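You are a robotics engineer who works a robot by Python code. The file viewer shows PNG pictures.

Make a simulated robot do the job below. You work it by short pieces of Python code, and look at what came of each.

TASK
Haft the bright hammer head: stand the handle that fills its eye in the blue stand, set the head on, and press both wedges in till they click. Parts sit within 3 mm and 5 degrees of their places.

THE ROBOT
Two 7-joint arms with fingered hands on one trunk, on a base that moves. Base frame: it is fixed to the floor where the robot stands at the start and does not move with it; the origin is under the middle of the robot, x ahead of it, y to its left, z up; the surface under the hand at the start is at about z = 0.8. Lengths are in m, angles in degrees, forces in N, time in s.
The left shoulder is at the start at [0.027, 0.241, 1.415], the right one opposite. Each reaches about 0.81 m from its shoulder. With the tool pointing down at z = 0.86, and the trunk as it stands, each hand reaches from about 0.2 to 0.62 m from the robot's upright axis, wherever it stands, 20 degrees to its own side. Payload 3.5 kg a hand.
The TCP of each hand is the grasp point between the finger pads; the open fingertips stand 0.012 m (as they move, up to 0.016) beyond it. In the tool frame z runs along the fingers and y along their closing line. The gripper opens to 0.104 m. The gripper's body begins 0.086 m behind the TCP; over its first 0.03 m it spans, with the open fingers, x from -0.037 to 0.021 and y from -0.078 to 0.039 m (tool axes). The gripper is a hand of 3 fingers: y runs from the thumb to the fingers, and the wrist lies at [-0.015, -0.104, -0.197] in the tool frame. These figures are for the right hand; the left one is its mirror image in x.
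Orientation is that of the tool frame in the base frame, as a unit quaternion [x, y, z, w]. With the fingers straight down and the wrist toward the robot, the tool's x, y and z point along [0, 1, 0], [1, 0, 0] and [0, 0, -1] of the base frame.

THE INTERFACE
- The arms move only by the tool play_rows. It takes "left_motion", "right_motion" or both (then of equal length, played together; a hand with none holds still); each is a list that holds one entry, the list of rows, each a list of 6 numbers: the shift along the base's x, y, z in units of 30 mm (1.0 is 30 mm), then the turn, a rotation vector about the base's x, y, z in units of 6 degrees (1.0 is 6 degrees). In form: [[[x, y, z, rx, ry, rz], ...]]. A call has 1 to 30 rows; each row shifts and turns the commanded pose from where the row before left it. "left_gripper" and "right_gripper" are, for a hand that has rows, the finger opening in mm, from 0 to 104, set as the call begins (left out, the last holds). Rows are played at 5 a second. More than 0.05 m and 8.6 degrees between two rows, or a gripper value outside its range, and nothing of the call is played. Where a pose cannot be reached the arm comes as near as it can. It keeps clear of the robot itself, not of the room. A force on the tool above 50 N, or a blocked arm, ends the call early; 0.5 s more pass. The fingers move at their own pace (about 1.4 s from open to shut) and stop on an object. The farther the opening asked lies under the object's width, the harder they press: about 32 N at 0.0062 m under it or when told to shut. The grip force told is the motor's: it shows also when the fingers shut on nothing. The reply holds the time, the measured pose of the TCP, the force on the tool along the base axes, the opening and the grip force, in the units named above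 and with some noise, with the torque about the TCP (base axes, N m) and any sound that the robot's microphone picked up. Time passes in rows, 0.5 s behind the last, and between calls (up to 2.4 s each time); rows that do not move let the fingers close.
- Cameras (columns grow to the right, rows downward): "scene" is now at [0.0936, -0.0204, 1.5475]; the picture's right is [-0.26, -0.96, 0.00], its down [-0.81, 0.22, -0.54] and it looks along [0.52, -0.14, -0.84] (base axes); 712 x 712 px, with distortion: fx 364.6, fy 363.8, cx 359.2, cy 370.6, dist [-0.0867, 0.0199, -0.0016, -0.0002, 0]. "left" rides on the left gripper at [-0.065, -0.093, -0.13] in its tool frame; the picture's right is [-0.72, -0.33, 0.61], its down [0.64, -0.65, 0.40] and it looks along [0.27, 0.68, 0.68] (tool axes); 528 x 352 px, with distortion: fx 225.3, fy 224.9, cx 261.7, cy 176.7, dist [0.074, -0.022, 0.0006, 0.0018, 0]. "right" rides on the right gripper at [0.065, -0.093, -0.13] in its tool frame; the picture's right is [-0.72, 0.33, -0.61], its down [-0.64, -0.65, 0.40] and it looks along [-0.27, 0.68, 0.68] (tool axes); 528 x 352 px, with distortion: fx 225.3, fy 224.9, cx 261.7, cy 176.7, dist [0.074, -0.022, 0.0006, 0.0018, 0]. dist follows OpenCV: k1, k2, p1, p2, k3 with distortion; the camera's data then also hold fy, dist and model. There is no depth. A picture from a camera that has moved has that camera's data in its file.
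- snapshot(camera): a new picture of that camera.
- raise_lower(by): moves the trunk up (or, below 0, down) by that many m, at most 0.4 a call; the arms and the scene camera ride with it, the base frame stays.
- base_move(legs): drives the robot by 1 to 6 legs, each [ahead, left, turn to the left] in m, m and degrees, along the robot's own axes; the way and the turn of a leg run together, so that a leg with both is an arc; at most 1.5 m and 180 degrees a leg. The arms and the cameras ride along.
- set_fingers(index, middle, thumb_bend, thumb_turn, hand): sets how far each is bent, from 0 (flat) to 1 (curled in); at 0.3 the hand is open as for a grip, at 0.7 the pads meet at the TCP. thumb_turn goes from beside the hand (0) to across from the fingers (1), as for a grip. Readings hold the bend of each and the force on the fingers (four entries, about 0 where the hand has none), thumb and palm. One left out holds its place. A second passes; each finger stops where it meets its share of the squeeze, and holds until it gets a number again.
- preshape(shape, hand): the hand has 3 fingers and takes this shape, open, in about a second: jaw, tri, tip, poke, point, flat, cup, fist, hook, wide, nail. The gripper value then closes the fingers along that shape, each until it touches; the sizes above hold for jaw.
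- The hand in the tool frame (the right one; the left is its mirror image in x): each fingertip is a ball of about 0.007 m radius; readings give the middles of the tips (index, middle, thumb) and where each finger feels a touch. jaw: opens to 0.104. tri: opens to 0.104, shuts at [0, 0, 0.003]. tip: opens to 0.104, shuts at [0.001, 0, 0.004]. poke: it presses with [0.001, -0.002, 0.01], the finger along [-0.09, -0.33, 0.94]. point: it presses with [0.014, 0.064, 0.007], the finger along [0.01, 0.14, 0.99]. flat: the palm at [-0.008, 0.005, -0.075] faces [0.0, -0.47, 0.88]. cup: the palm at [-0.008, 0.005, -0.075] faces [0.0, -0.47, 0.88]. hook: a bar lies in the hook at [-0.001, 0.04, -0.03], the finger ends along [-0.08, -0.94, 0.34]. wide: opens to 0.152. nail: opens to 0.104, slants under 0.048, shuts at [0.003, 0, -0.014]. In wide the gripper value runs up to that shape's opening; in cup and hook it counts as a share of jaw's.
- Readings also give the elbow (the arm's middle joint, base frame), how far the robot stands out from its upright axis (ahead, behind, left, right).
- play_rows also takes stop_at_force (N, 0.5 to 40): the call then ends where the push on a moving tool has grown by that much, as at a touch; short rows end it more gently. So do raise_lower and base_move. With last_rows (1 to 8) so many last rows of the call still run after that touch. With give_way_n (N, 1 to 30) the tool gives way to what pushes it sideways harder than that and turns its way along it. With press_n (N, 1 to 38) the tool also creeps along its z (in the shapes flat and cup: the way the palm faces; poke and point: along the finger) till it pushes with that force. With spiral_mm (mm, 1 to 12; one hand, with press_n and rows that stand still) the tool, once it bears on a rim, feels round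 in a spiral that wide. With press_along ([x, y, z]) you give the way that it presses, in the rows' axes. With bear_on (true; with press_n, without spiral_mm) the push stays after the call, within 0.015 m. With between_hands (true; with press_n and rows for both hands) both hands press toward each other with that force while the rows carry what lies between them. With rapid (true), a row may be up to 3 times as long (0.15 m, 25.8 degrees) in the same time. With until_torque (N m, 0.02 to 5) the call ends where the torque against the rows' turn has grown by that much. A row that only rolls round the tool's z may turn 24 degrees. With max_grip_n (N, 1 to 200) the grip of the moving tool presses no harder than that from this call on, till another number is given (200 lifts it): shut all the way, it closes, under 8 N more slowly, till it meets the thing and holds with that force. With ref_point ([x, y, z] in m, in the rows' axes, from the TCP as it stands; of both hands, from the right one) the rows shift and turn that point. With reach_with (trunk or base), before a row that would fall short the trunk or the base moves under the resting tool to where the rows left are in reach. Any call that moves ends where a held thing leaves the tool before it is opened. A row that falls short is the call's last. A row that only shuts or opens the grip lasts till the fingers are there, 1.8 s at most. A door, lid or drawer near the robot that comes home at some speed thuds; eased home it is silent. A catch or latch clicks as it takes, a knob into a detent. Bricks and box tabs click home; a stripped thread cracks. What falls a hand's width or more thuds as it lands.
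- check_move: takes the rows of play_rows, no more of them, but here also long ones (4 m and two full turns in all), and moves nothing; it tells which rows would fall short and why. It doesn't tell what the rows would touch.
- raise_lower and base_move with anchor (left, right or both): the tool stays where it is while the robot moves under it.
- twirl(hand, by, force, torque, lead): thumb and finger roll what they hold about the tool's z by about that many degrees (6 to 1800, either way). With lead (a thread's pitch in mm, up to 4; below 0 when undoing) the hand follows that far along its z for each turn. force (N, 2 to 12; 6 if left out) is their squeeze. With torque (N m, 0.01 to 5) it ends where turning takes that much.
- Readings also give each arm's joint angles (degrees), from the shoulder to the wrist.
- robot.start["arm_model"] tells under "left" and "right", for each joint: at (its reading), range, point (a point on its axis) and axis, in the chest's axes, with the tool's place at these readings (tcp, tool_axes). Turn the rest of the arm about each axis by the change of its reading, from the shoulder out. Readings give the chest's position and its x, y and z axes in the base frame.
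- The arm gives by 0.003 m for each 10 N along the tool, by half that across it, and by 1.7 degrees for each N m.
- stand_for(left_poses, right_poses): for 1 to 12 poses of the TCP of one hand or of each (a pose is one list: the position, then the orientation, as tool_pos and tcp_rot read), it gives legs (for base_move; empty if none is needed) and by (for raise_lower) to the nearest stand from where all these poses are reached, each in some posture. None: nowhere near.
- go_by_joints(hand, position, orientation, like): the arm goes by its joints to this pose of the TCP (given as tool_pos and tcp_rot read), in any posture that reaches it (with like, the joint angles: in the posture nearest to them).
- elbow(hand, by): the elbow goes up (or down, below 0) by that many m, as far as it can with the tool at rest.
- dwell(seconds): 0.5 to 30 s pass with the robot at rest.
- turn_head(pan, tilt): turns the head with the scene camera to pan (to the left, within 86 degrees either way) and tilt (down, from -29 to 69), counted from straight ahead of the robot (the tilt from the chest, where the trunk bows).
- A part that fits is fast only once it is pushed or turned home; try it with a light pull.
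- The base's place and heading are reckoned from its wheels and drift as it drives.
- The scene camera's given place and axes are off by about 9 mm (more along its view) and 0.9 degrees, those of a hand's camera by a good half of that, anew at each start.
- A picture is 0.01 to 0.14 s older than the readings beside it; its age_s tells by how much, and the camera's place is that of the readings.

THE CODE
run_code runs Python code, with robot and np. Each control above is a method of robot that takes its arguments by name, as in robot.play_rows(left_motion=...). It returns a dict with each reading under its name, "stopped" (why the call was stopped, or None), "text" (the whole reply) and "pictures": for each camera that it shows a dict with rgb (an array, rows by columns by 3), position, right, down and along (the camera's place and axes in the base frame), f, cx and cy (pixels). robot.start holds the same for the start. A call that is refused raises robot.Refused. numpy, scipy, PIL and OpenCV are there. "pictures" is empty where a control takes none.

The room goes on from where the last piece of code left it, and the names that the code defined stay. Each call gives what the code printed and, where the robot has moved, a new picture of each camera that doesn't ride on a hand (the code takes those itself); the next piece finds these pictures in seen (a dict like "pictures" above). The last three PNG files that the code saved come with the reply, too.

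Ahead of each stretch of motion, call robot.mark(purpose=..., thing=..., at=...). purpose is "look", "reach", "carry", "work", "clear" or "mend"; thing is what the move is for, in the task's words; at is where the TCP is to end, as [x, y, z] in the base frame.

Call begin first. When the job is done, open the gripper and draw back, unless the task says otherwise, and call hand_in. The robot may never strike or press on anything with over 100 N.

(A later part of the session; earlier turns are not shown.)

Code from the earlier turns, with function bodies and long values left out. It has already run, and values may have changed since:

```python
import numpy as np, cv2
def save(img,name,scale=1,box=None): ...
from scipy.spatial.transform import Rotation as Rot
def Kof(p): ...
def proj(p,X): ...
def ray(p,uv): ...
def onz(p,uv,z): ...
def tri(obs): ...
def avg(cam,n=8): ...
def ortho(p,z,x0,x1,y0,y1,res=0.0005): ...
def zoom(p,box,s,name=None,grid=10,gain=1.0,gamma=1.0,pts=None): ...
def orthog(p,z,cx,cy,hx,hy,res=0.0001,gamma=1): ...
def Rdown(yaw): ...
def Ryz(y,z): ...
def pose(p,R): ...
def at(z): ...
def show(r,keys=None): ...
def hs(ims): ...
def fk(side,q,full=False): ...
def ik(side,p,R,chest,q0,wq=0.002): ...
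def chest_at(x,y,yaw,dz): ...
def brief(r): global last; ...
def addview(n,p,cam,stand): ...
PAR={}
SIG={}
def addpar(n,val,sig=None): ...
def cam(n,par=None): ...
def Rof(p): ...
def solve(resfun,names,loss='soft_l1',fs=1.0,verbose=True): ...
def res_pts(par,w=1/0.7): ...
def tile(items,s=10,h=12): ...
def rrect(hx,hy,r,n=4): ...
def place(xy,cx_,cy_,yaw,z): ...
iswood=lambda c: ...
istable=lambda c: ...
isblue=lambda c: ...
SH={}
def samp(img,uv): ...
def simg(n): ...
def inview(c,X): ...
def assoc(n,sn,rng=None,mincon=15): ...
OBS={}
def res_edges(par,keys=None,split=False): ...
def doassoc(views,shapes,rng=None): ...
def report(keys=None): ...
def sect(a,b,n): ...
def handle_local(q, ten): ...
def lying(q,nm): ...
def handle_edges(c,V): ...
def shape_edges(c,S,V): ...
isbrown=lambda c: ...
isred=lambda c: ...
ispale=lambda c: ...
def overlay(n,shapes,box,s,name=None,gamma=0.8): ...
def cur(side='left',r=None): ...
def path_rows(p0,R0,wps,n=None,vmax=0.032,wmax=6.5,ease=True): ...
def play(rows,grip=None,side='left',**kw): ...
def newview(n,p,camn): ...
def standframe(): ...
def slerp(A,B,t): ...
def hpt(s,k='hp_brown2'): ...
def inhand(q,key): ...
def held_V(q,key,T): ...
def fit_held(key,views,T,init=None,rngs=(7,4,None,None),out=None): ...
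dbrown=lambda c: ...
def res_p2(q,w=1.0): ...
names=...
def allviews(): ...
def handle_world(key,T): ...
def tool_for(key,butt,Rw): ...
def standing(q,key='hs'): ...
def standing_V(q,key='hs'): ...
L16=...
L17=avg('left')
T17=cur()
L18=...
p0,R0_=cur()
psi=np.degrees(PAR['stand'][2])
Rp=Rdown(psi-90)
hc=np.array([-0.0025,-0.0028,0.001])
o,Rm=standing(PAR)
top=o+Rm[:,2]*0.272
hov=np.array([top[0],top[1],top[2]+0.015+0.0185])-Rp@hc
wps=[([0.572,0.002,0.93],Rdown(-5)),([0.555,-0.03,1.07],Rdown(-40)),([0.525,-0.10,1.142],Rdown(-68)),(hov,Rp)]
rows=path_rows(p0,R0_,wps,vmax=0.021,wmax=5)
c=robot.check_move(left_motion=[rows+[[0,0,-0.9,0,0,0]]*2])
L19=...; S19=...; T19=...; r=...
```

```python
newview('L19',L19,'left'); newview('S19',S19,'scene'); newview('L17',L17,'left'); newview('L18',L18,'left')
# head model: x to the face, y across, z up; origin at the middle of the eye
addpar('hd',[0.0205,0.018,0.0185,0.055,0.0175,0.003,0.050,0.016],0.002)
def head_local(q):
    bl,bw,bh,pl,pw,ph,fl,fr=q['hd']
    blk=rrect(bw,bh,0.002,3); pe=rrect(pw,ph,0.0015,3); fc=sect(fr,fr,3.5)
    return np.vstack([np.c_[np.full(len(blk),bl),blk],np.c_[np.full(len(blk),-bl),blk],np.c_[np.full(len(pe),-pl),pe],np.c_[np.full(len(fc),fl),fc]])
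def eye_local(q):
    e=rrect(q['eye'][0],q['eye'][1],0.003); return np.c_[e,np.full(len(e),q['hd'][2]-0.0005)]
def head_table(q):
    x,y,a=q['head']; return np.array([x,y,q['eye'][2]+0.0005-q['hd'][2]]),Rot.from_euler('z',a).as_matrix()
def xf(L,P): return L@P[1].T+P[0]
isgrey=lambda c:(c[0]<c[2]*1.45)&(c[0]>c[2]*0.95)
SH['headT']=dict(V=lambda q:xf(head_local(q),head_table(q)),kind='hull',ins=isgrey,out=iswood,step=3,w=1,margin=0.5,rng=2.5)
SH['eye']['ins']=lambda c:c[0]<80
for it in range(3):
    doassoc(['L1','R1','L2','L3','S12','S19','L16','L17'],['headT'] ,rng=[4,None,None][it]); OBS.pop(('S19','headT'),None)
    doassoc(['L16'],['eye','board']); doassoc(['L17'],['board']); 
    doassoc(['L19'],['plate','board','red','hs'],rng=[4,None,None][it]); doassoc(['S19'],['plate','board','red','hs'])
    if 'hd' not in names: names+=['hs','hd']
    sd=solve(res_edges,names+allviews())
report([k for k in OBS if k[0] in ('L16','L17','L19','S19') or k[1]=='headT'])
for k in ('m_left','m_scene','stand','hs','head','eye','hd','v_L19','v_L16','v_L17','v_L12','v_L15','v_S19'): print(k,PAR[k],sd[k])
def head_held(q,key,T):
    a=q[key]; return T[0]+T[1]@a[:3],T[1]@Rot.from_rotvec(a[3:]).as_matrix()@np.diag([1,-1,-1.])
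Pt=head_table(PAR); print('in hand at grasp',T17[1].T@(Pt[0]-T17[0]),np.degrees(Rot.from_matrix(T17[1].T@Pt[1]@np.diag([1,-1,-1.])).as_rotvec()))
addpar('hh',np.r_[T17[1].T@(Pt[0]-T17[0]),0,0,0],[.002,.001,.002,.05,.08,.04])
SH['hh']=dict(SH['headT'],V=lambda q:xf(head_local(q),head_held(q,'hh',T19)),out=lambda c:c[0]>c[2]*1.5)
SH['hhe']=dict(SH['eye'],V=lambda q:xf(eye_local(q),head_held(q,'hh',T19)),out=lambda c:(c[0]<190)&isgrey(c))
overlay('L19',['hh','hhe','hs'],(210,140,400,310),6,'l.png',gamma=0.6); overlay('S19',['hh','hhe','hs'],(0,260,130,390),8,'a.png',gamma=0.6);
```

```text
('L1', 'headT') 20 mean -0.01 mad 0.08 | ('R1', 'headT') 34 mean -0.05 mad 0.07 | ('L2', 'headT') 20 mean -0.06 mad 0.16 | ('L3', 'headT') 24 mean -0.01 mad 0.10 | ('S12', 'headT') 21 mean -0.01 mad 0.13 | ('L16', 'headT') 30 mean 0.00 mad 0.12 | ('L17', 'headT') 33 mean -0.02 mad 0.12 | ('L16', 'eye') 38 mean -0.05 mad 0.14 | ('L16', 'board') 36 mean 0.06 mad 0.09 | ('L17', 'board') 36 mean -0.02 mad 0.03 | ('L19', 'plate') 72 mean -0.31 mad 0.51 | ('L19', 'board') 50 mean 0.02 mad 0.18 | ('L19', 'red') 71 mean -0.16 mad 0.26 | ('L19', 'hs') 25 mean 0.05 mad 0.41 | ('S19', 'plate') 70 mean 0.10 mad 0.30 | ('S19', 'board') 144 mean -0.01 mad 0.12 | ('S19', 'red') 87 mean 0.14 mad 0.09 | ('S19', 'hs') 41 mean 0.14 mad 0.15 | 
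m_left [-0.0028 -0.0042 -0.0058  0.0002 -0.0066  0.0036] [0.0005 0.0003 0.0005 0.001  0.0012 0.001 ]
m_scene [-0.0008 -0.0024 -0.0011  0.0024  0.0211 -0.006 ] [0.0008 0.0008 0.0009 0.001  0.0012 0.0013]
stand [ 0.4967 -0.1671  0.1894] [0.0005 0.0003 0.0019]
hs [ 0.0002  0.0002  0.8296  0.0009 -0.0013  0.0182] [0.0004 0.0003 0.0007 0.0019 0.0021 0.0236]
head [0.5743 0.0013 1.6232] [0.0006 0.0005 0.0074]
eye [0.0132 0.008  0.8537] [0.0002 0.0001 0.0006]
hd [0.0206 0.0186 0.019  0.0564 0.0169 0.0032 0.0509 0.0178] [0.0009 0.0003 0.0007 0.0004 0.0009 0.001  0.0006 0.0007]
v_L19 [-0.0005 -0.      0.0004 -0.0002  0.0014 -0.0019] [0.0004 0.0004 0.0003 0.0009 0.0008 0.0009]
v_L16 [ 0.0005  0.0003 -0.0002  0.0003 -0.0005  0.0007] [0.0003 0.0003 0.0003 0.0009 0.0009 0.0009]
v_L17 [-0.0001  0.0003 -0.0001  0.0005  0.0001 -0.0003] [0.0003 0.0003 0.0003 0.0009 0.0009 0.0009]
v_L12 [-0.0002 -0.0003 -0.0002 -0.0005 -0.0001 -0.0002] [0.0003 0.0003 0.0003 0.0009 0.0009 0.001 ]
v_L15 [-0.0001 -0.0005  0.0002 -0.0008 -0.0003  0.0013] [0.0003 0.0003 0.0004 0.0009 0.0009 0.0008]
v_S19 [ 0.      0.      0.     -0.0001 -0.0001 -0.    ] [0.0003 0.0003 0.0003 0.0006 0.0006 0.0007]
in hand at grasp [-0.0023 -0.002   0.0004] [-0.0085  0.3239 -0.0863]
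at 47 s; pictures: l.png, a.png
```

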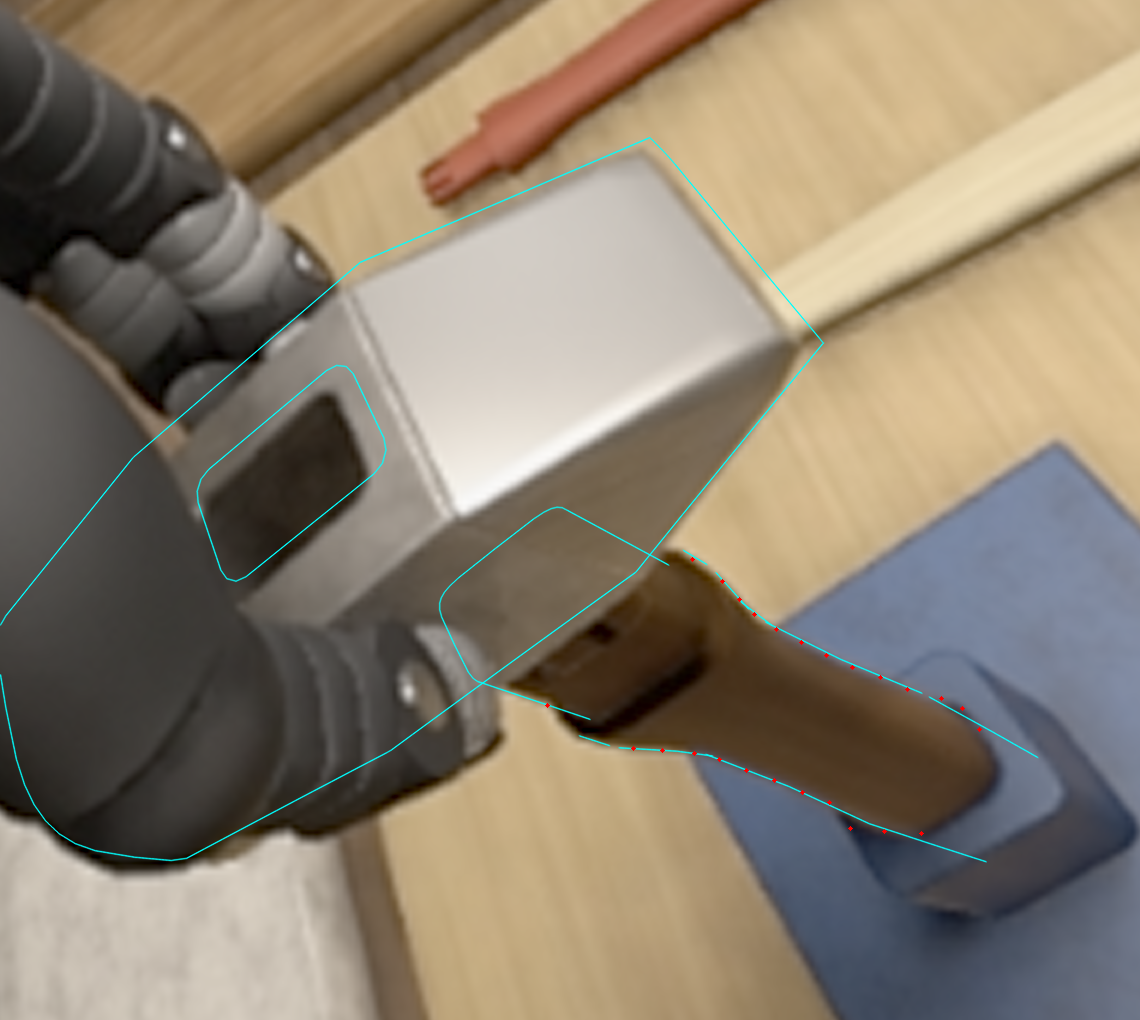

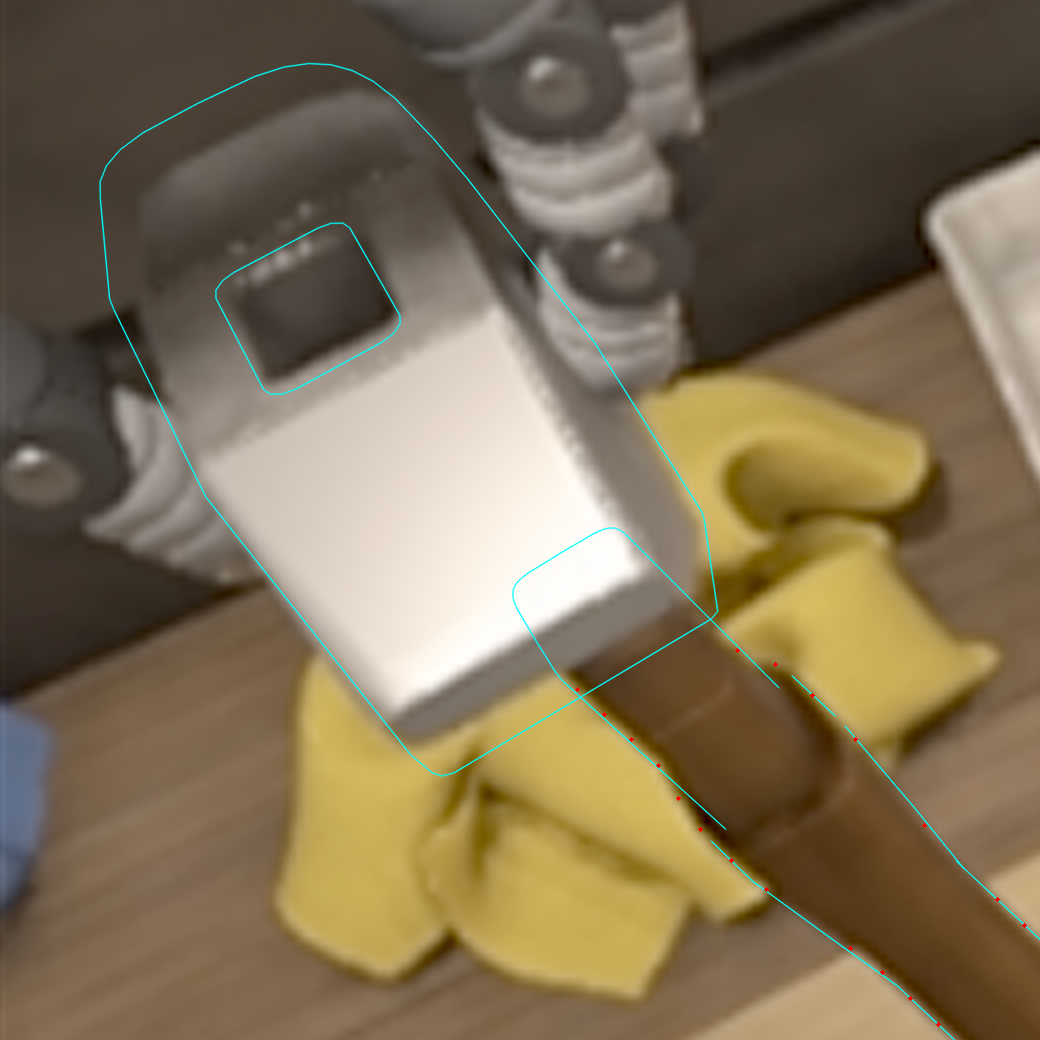

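```python
SIG['hh']=np.array([.004,.001,.005,.08,.2,.06])
def hp3(q,L): return xf(np.atleast_2d(L),head_held(q,'hh',T19))
man=[('S19',[-0.0206,0.0176,0.019],(25.5,317.8)),('S19',[-0.0206,-0.0176,0.019],(62.3,298.3)),('S19',[-0.056,0.016,0.003],(49.3,348.6)),('S19',[-0.056,-0.016,0.003],(80.6,331)),
     ('L19',[-0.0206,-0.0176,0.019],(268,188.3)),('L19',[-0.0206,0.0176,0.019],(286.2,226.2)),('L19',[-0.056,-0.016,0.003],(316.2,165.3)),('L19',[-0.056,0.016,0.003],(341.7,195.8))]
fm=lambda q:np.concatenate([proj(cam(n,q),hp3(q,L))[0]-uv for n,L,uv in man])
solve(fm,['hh']); print(PAR['hh'][:3]*1000,np.degrees(PAR['hh'][3:]),fm(PAR))
SH['hh']['out']=lambda c:(c[0]>c[2]*1.5)|(c[0]<45)
for it in range(3):
    doassoc(['L19','S19'],['hh','hhe']); ks=[k for k in OBS if k[1] in('hh','hhe')]
    sd=solve(lambda q:res_edges(q,ks),['hh'])
report(ks); print(PAR['hh'][:3]*1000,np.degrees(PAR['hh'][3:]),sd['hh'][:3]*1000,np.degrees(sd['hh'][3:]))
overlay('L19',['hh','hhe','hs'],(210,140,400,310),6,'l.png',gamma=0.6); overlay('S19',['hh','hhe','hs'],(0,260,130,390),8,'a.png',gamma=0.6)
Lx=avg('left',4); print('change',np.abs(Lx['rgb']-L19['rgb'])[160:240,250:340].mean())
```

```text
[-0.6058 -2.0831  3.914 ] [-0.1908 -5.3972  0.9315] [-0.6813  1.4913  0.1606  0.5876 -1.4538  1.884   1.4548 -0.3671  0.0099
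 -0.6844  0.2301 -0.503  -0.7663 -0.2759 -2.0681  0.6446]
('L19', 'hh') 49 mean 0.06 mad 1.24 | ('L19', 'hhe') 48 mean -0.09 mad 0.19 | ('S19', 'hh') 46 mean 0.22 mad 0.26 | ('S19', 'hhe') 28 mean 0.22 mad 0.53 | 
[-0.0991 -2.2     3.3025] [ 0.7127 -5.2967  1.5363] [0.1564 0.1178 0.1219] [0.3758 0.199  0.2628]
change 2.855960648148148
at 47 s; pictures: l.png, a.png
```

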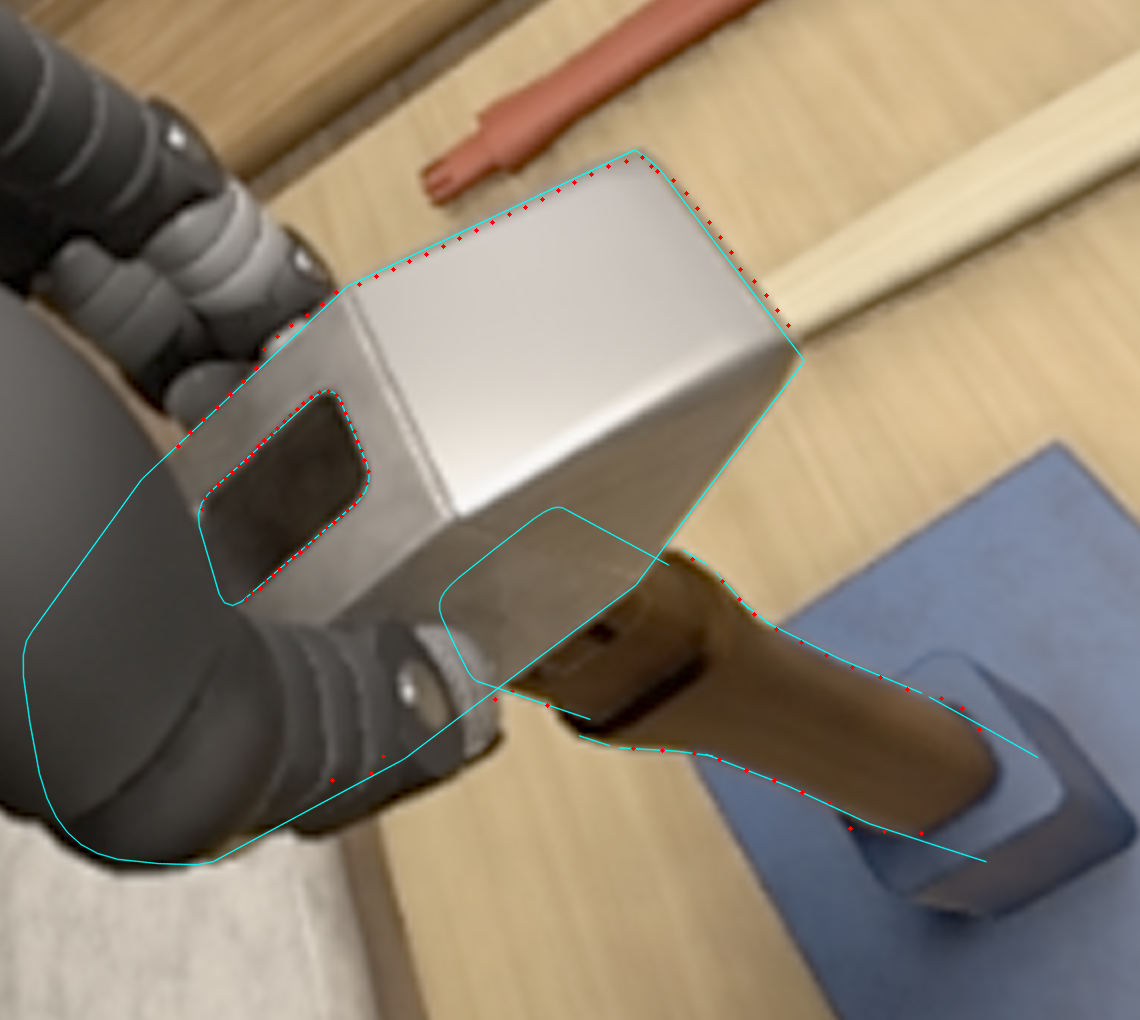

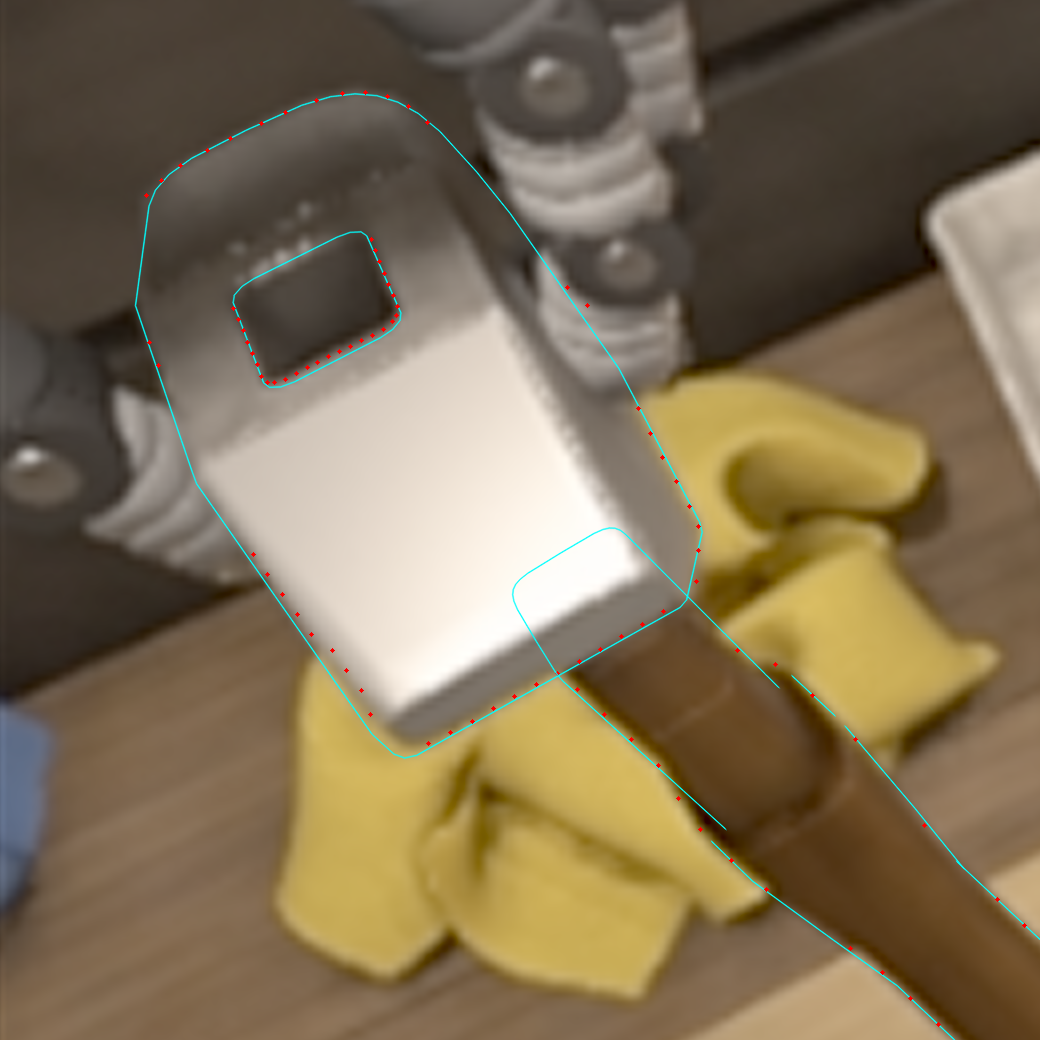

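```python
L20=avg('left',2); S20=avg('scene',2); newview('L20',L20,'left'); newview('S20',S20,'scene')
PAR['v_L20']=PAR['v_L19'].copy()
for k in [k for k in OBS if k[1] in('hh','hhe')]: del OBS[k]
old=PAR['hh'].copy()
for it in range(4):
    doassoc(['L20','S20'],['hh','hhe'],rng=[4,3,None,None][it]); ks=[k for k in OBS if k[1] in('hh','hhe')]
    sd=solve(lambda q:res_edges(q,ks),['hh'])
report(ks); print(PAR['hh'][:3]*1000,np.degrees(PAR['hh'][3:]))
overlay('L20',['hh','hhe','hs'],(210,140,400,310),4,'l.png',gamma=0.6)
for k in ks: del OBS[k]
H,u,v=standframe(); o,Rm=standing(PAR); top=o+Rm[:,2]*0.272
Rwant=np.c_[u,v,[0,0,1.]]
def tool_for_head(c,Rw):
    a=PAR['hh']; Rl=Rot.from_rotvec(a[3:]).as_matrix()@np.diag([1,-1,-1.]); Rt=Rw@Rl.T; return c-Rt@a[:3],Rt
p0,R0_=cur(); hcW,RhW=head_held(PAR,'hh',T19); print('eye bottom - tenon top',(hcW-RhW[:,2]*0.019-top)@Rwant*1000)
p1,R1_=tool_for_head(top+[0,0,0.019+0.004],Rwant); print(p1-p0,np.degrees(Rot.from_matrix(R1_@R0_.T).as_rotvec()))
ok=np.linalg.norm(PAR['hh'][:3]-old[:3])<0.004 and np.degrees(np.linalg.norm(PAR['hh'][3:]-old[3:]))<5
if ok:
    rows=path_rows(p0,R0_,[(p1,R1_)],n=3)+[[0,0,-0.12,0,0,0]]*5
    r=play(rows,stop_at_force=4)
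    L21=avg('left',2);S21=avg('scene',2); T21=cur()
    save(hs([zoom(L21,(210,150,370,300),4.5,grid=20,gamma=0.6),zoom(S21,(0,265,140,415),4.5,grid=20,gamma=0.6)]),'a.png')
```

```text
('L20', 'hh') 49 mean 0.05 mad 1.23 | ('L20', 'hhe') 48 mean -0.08 mad 0.20 | ('S20', 'hh') 45 mean 0.21 mad 0.24 | ('S20', 'hhe') 27 mean 0.27 mad 0.50 | 
[-0.1028 -2.2421  3.2691] [ 0.7538 -5.2907  1.5192]
eye bottom - tenon top [-0.898  -1.2618 11.7142]
[-0.0013  0.0015 -0.0076] [-0.2095 -5.2733  1.4422]
time_s: 49.3
left_tool_pos: [0.4986, -0.1702, 1.1108]
left_tcp_rot: [0.994, 0.105, 0.044, 0.005]
left_contact_force: [-1.3, 0.3, -8.0]
left_ft_torque: [0.0, 0.05, 0.01]
left_finger_gap: 0.0264
left_grasp_force: 18.0
left_shape: jaw
left_bend: [0.61, 0.6, 0.57, 1.0]
left_finger forces: [11.9, 4.4, 0.1, 0.0, 16.2, 0.0]
left_fingertips: [[-0.0065, 0.0189, 0.0044], [0.0121, 0.0201, 0.0042], [0.0, -0.0256, 0.0025]]
left_touch: [[-0.006, 0.015, 0.004], [0.0116, 0.0156, 0.0036], [0.0005, -0.0204, 0.0035]]
left_joint angles: [56.0, 51.2, -25.2, 121.3, 83.1, -90.1, -7.8]
left_elbow: [0.3773, 0.1343, 1.1387]
left joints allow a turn about the tool's z of: [180.0, -160.0]
robot x, y, heading: [0.0223, -0.2406, -17.9]
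chest position: [0.0537, -0.2505, 1.2453]
chest axes: [[0.9469, -0.3061, -0.0985], [0.3076, 0.9515, -0.0002], [0.0938, -0.0301, 0.9951]]
at 49 s; pictures: scene, l.png, a.png
```

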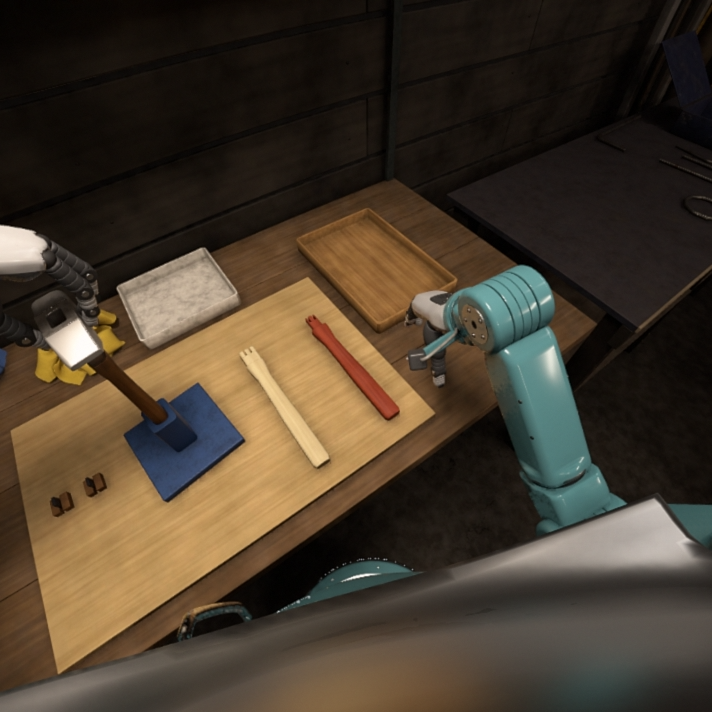

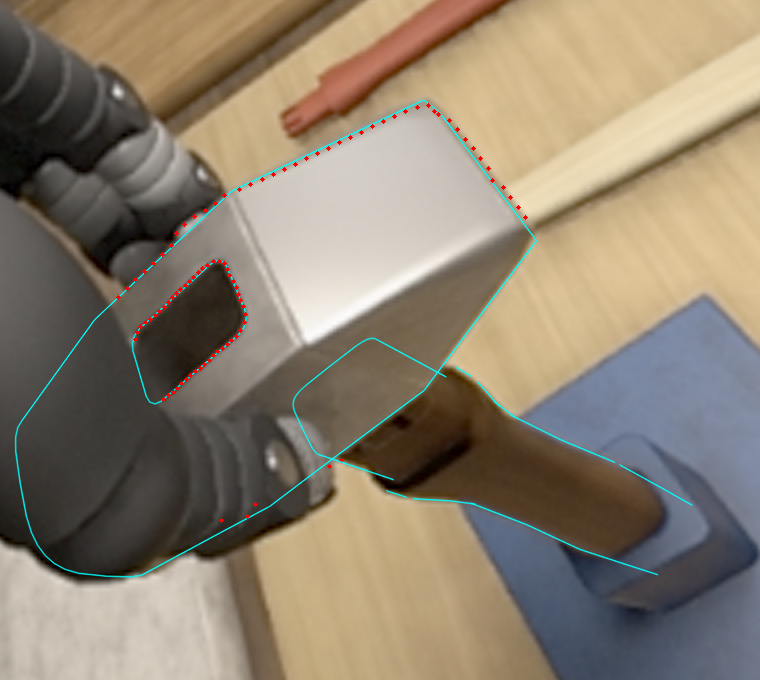

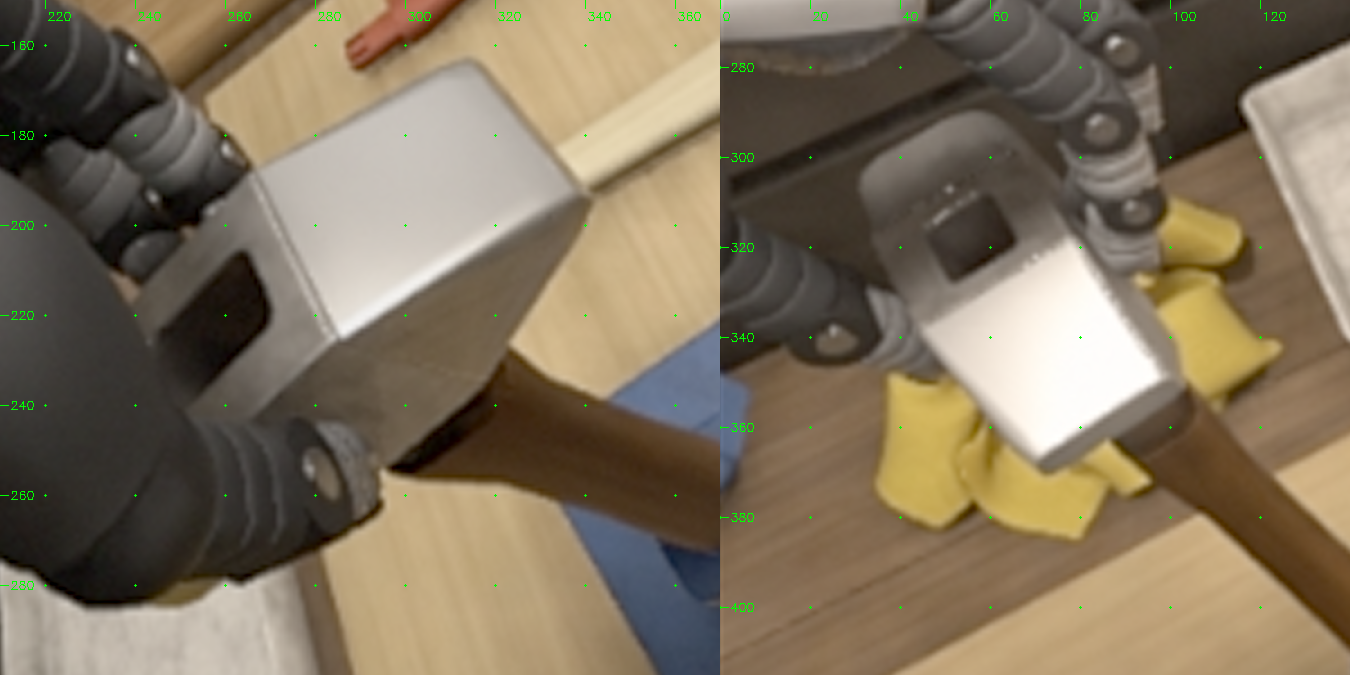

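```python
r=play([[-0.015,0.005,-0.13,0,0,0]]*2+[[0,0,-0.13,0,0,0]]*2+[[0,0,-0.07,0,0,0]]*8,stop_at_force=14)
L22=avg('left',4);S22=avg('scene',4); T22=cur()
save(hs([zoom(L22,(210,150,370,300),4.5,grid=20,gamma=0.6),zoom(S22,(10,280,150,430),4.5,grid=20,gamma=0.6)]),'a.png')
```

```text
time_s: 52.4
left_tool_pos: [0.497, -0.1701, 1.0868]
left_tcp_rot: [0.994, 0.105, 0.045, 0.003]
left_contact_force: [-0.8, 0.5, -3.1]
left_ft_torque: [0.02, -0.05, 0.0]
left_finger_gap: 0.026
left_grasp_force: 18.0
left_shape: jaw
left_bend: [0.61, 0.6, 0.57, 1.0]
left_finger forces: [11.7, 5.9, 0.1, 0.0, 17.4, 0.0]
left_fingertips: [[-0.0065, 0.0189, 0.0044], [0.0121, 0.0201, 0.0042], [0.0, -0.0256, 0.0025]]
left_touch: [[-0.0063, 0.015, 0.0035], [0.0122, 0.0148, 0.0043], [-0.0002, -0.0207, 0.004]]
left_joint angles: [51.6, 52.1, -25.6, 122.2, 80.8, -86.9, -9.3]
left_elbow: [0.3668, 0.1415, 1.1248]
left joints allow a turn about the tool's z of: [180.0, -150.0]
robot x, y, heading: [0.0223, -0.2406, -17.9]
chest position: [0.0548, -0.2495, 1.2445]
chest axes: [[0.9469, -0.3061, -0.098], [0.3076, 0.9515, 0.0], [0.0933, -0.0301, 0.9952]]
stopped in row 12 (left hand): the force on the tool changed by as much as was asked; the commanded pose now lies on the row's line, as far along as the tool got
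at 52 s; pictures: scene, a.png
```

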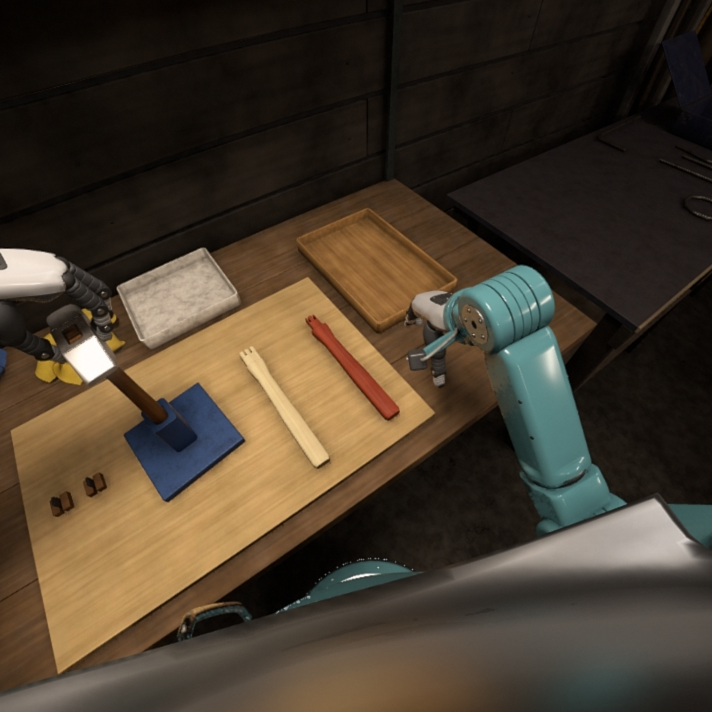

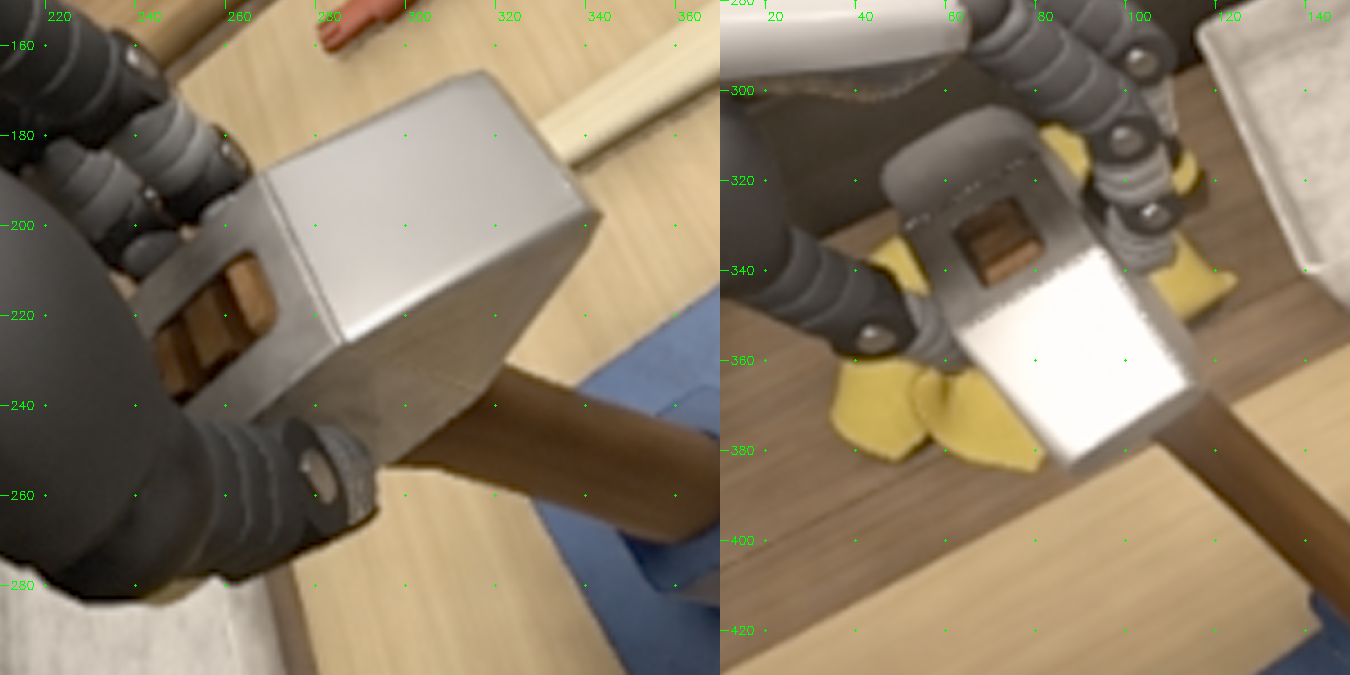

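```python
c=cam('L16'); zb=PAR['zb'][0]; print(zb)
b=onz(c,[(352.7,290.2),(386,344.2),(331.25,303.1)],zb); print('slab feet',b)
for z in (0.820,0.8215,0.823): print(z,onz(c,[(346.4,287.7),(382.1,346),(324.3,301.7),(330.8,297.7),(309.6,311)],z)[:,:2].ravel())
WT=[(320.25,313.5),(326.25,310.2),(342.7,342.3),(335.8,346.25)]
for z in (0.826,0.829,0.832,0.835): print(z,onz(c,WT,z)[:,:2].ravel())
ims=[]
for n in ('L16','L17','L18','R1','S19','L1'):
    ims.append(orthog(cam(n),0.8215,0.498,-0.012,0.022,0.021,0.0001,0.6))
save(np.vstack([hs(ims[:3]),hs(ims[3:])]),'a.png')
zoom(cam('S19'),(42,465,112,522),16,'l.png',gamma=0.6);
```

```text
0.8162879653928038
slab feet [[ 0.513  -0.0257  0.8163]
 [ 0.4859 -0.0272  0.8163]
 [ 0.5123 -0.0097  0.8163]]
0.82 [ 0.5149 -0.0241  0.4858 -0.0259  0.5139 -0.0073  0.5141 -0.0123  0.5132
  0.0045]
0.8215 [ 0.5145 -0.0245  0.4858 -0.0263  0.5136 -0.0079  0.5138 -0.0128  0.5129
  0.0038]
0.823 [ 0.5142 -0.0249  0.4857 -0.0267  0.5132 -0.0085  0.5135 -0.0134  0.5126
  0.003 ]
0.826 [ 0.5085 -0.0042  0.5085 -0.0086  0.4928 -0.0096  0.4926 -0.005 ]
0.829 [ 0.5079 -0.0055  0.508  -0.0098  0.4926 -0.0108  0.4923 -0.0063]
0.832 [ 0.5074 -0.0068  0.5075 -0.011   0.4924 -0.012   0.4921 -0.0076]
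0.835 [ 0.5069 -0.0081  0.5069 -0.0122  0.4922 -0.0132  0.4919 -0.0089]
at 52 s; pictures: a.png, l.png
```

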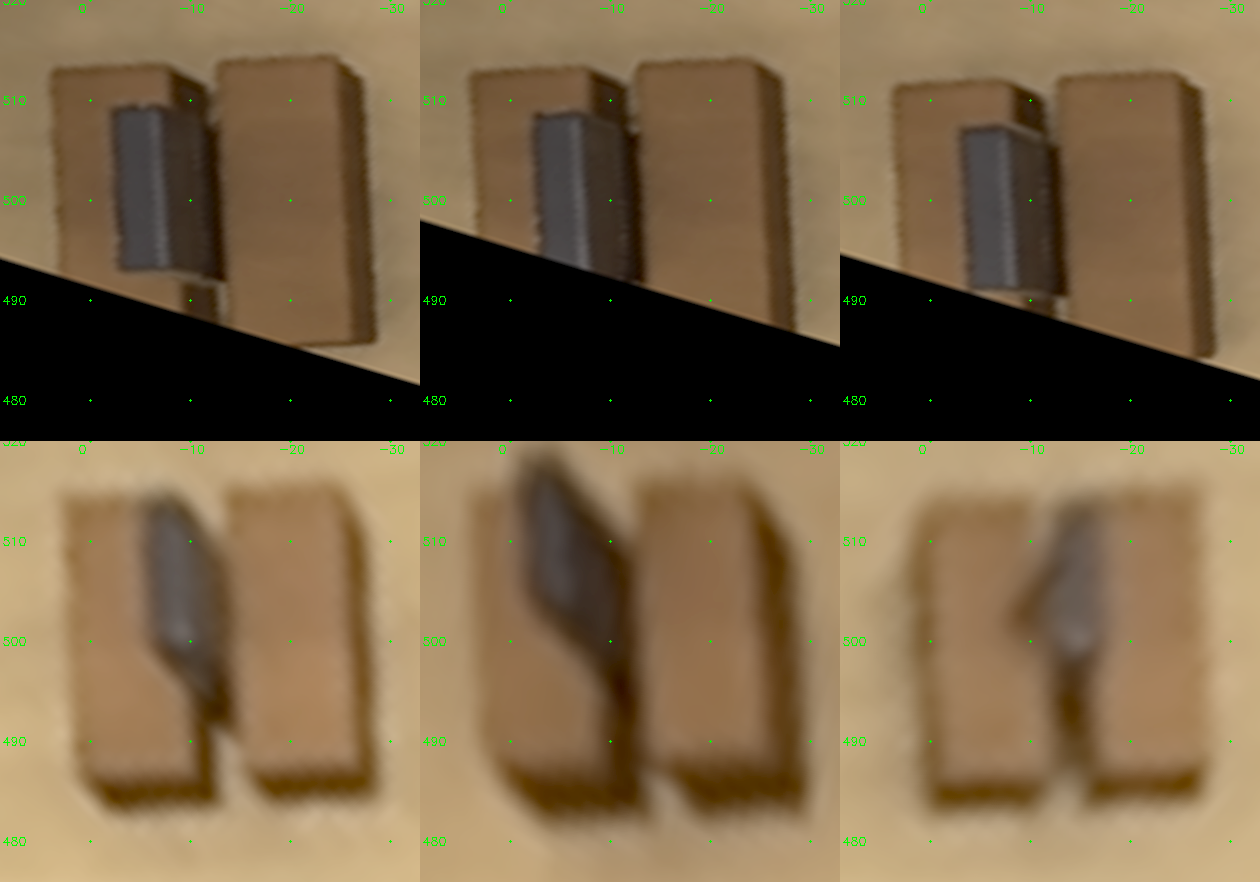

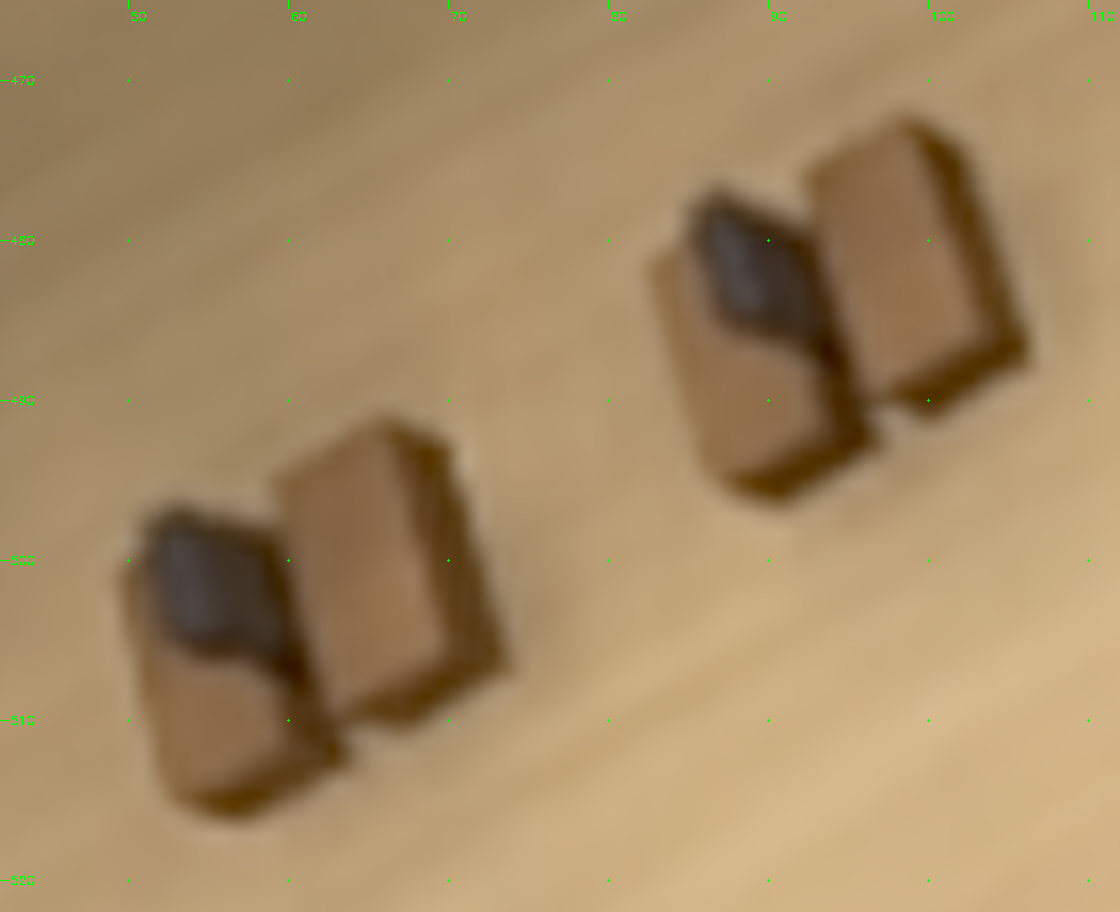

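```python
p0,R0_=cur(); Rp=Rdown(psi-90)
tg=p0+[-0.002,0.004,0.045]
robot.mark(purpose='clear',thing='bright hammer head',at=list(map(float,tg)))
rows=[[0]*6]*2+path_rows(p0,R0_,[(tg,Rp)],n=5)
r=play(rows,grip=56)
L23=avg('left');S23=avg('scene'); T23=cur()
save(hs([zoom(L23,(230,170,390,320),4.5,grid=20,gamma=0.6),zoom(S23,(10,280,150,430),4.5,grid=20,gamma=0.6)]),'a.png')
```

```text
time_s: 56.1
left_tool_pos: [0.4962, -0.1663, 1.1287]
left_tcp_rot: [0.995, 0.096, -0.002, 0.002]
left_contact_force: [0.2, 0.0, -0.2]
left_ft_torque: [-0.05, 0.02, -0.01]
left_finger_gap: 0.056
left_grasp_force: 0.1
left_shape: jaw
left_bend: [0.48, 0.48, 0.47, 1.0]
left_finger forces: [0.0, 0.1, 0.0, 0.0, 0.1, 0.1]
left_fingertips: [[-0.0066, 0.0349, 0.0038], [0.011, 0.0348, 0.0037], [0.0014, -0.0363, 0.0047]]
left_joint angles: [60.3, 49.7, -25.4, 116.0, 89.2, -94.2, -7.8]
left_elbow: [0.3835, 0.1257, 1.1453]
left joints allow a turn about the tool's z of: [160.0, -190.0]
robot x, y, heading: [0.0223, -0.2406, -17.9]
chest position: [0.0548, -0.2496, 1.2446]
chest axes: [[0.9469, -0.3061, -0.098], [0.3076, 0.9515, 0.0], [0.0933, -0.0302, 0.9952]]
at 56 s; pictures: scene, a.png
```

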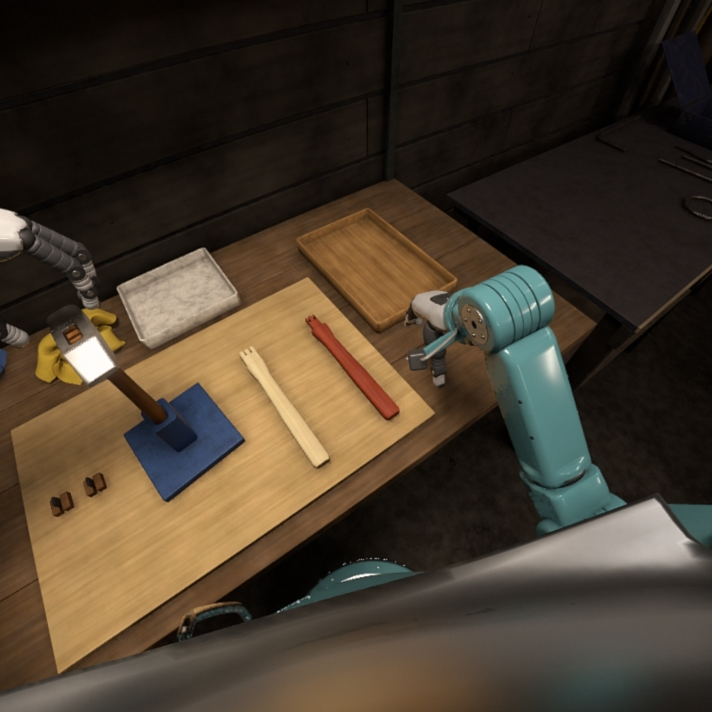

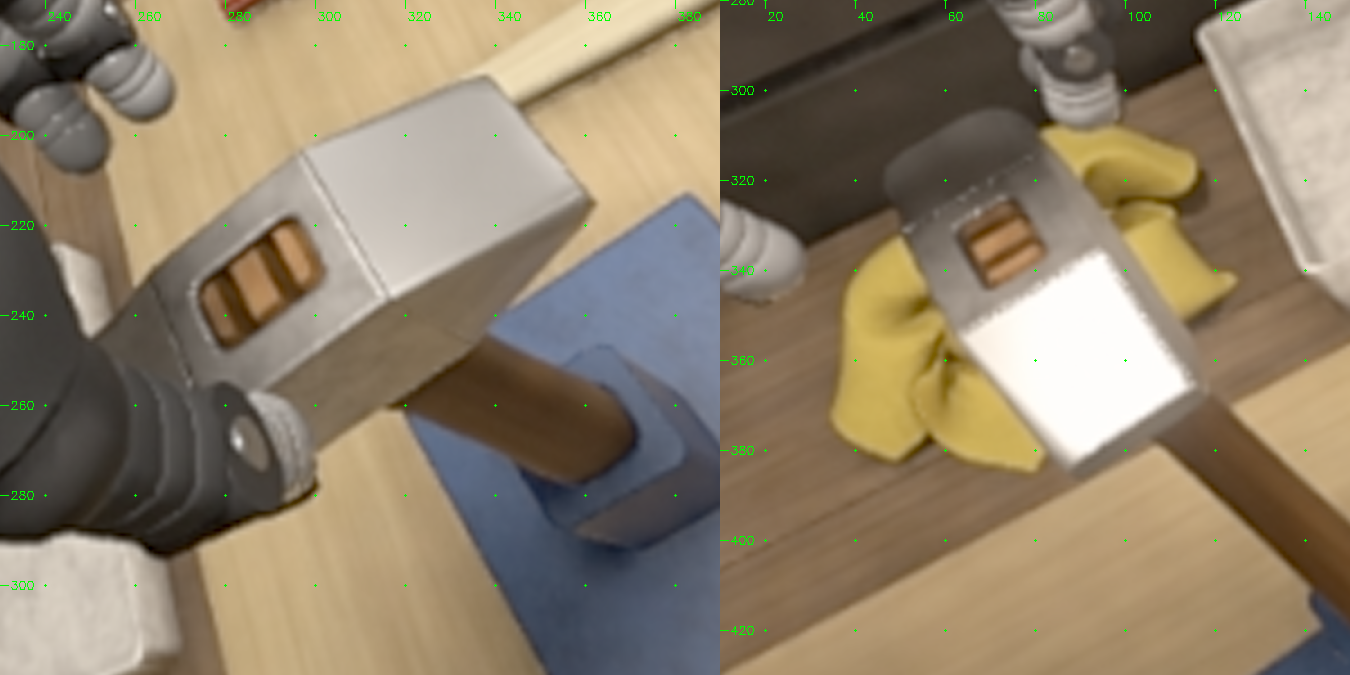

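```python
newview('L23',L23,'left'); newview('S23',S23,'scene')
addpar('hon',[0,0,1.0835,0,0,0],[.004,.004,.003,.03,.03,.04])
def head_on(q,key='hon'): return standing(q,key)
SH['hon']=dict(SH['headT'],V=lambda q:xf(head_local(q),head_on(q)),ins=lambda c:isgrey(c)&(c[0]<175),out=lambda c:(c[0]>c[2]*1.5)|(c[0]<45))
SH['hone']=dict(SH['eye'],V=lambda q:xf(eye_local(q),head_on(q)),ins=lambda c:(c[0]>c[2]*1.5)|(c[0]<50),out=lambda c:isgrey(c),rng=1.5)
for it in range(4):
    doassoc(['L23','S23'],['hon'],rng=[4,3,None,None][it]); doassoc(['L23','S23'],['plate','board','red'])
    ks=[k for k in OBS if k[0] in('L23','S23')]
    sd=solve(lambda q:res_edges(q,ks),['hon','v_L23','v_S23'])
report(ks); print(PAR['hon'][:3]*1000,np.degrees(PAR['hon'][3:]),sd['hon'][:3]*1000,np.degrees(sd['hon'][3:]),PAR['v_L23'])
def ortho_fr(c,o,Rm,hx,hy,res=0.00005,gamma=0.7,grid=0.005):
    xs=np.arange(hx,-hx,-res); ys=np.arange(hy,-hy,-res); Y,X=np.meshgrid(ys,xs)
    uv=proj(c,o+np.c_[X.ravel(),Y.ravel(),np.zeros(X.size)]@Rm.T).astype(np.float32)
    im=cv2.remap(np.asarray(c['rgb'],np.float32),uv[:,0].reshape(X.shape),uv[:,1].reshape(X.shape),cv2.INTER_CUBIC).clip(0,255)
    im=(255*(im/255)**gamma).astype(np.uint8).copy()
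    for x in np.arange(-np.floor(hx/grid)*grid,hx,grid):
        r_=int(round((hx-x)/res)); cv2.putText(im,'%d'%round(x*1000),(2,r_+4),0,0.4,(0,255,0),1)
        for y in np.arange(-np.floor(hy/grid)*grid,hy,grid): cv2.circle(im,(int(round((hy-y)/res)),r_),2,(0,255,0),-1)
    for y in np.arange(-np.floor(hy/grid)*grid,hy,grid): cv2.putText(im,'%d'%round(y*1000),(int(round((hy-y)/res))-8,12),0,0.4,(0,255,0),1)
    return im
H,u,v=standframe(); B=np.c_[u,v,[0,0,1.]]; ztop=PAR['hon'][2]+0.0185
save(hs([ortho_fr(cam(n),H+[0,0,ztop],B,0.024,0.021,0.00006) for n in ('L23','S23')]),'a.png'); print(ztop)
save(hs([overlay('L23',['hon','hone'],(230,170,390,320),4.5,gamma=0.6),overlay('S23',['hon','hone'],(10,280,150,430),4.5,gamma=0.6)]),'l.png')
```

```text
('L23', 'hon') 42 mean -0.02 mad 0.73 | ('S23', 'hon') 43 mean 0.03 mad 0.32 | ('L23', 'plate') 73 mean -0.39 mad 0.19 | ('L23', 'board') 51 mean -0.06 mad 0.24 | ('L23', 'red') 71 mean -0.15 mad 0.36 | ('S23', 'plate') 69 mean 0.15 mad 0.30 | ('S23', 'board') 142 mean -0.05 mad 0.10 | ('S23', 'red') 87 mean 0.13 mad 0.11 | 
[  -0.6536   -0.0465 1082.1532] [ 0.8975 -0.9753  0.1707] [0.2999 0.2245 0.3501] [0.6749 0.3738 0.313 ] [ 0.      0.0005  0.0002  0.0006 -0.0004 -0.0009]
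1.1006531984186139
at 56 s; pictures: a.png, l.png
```

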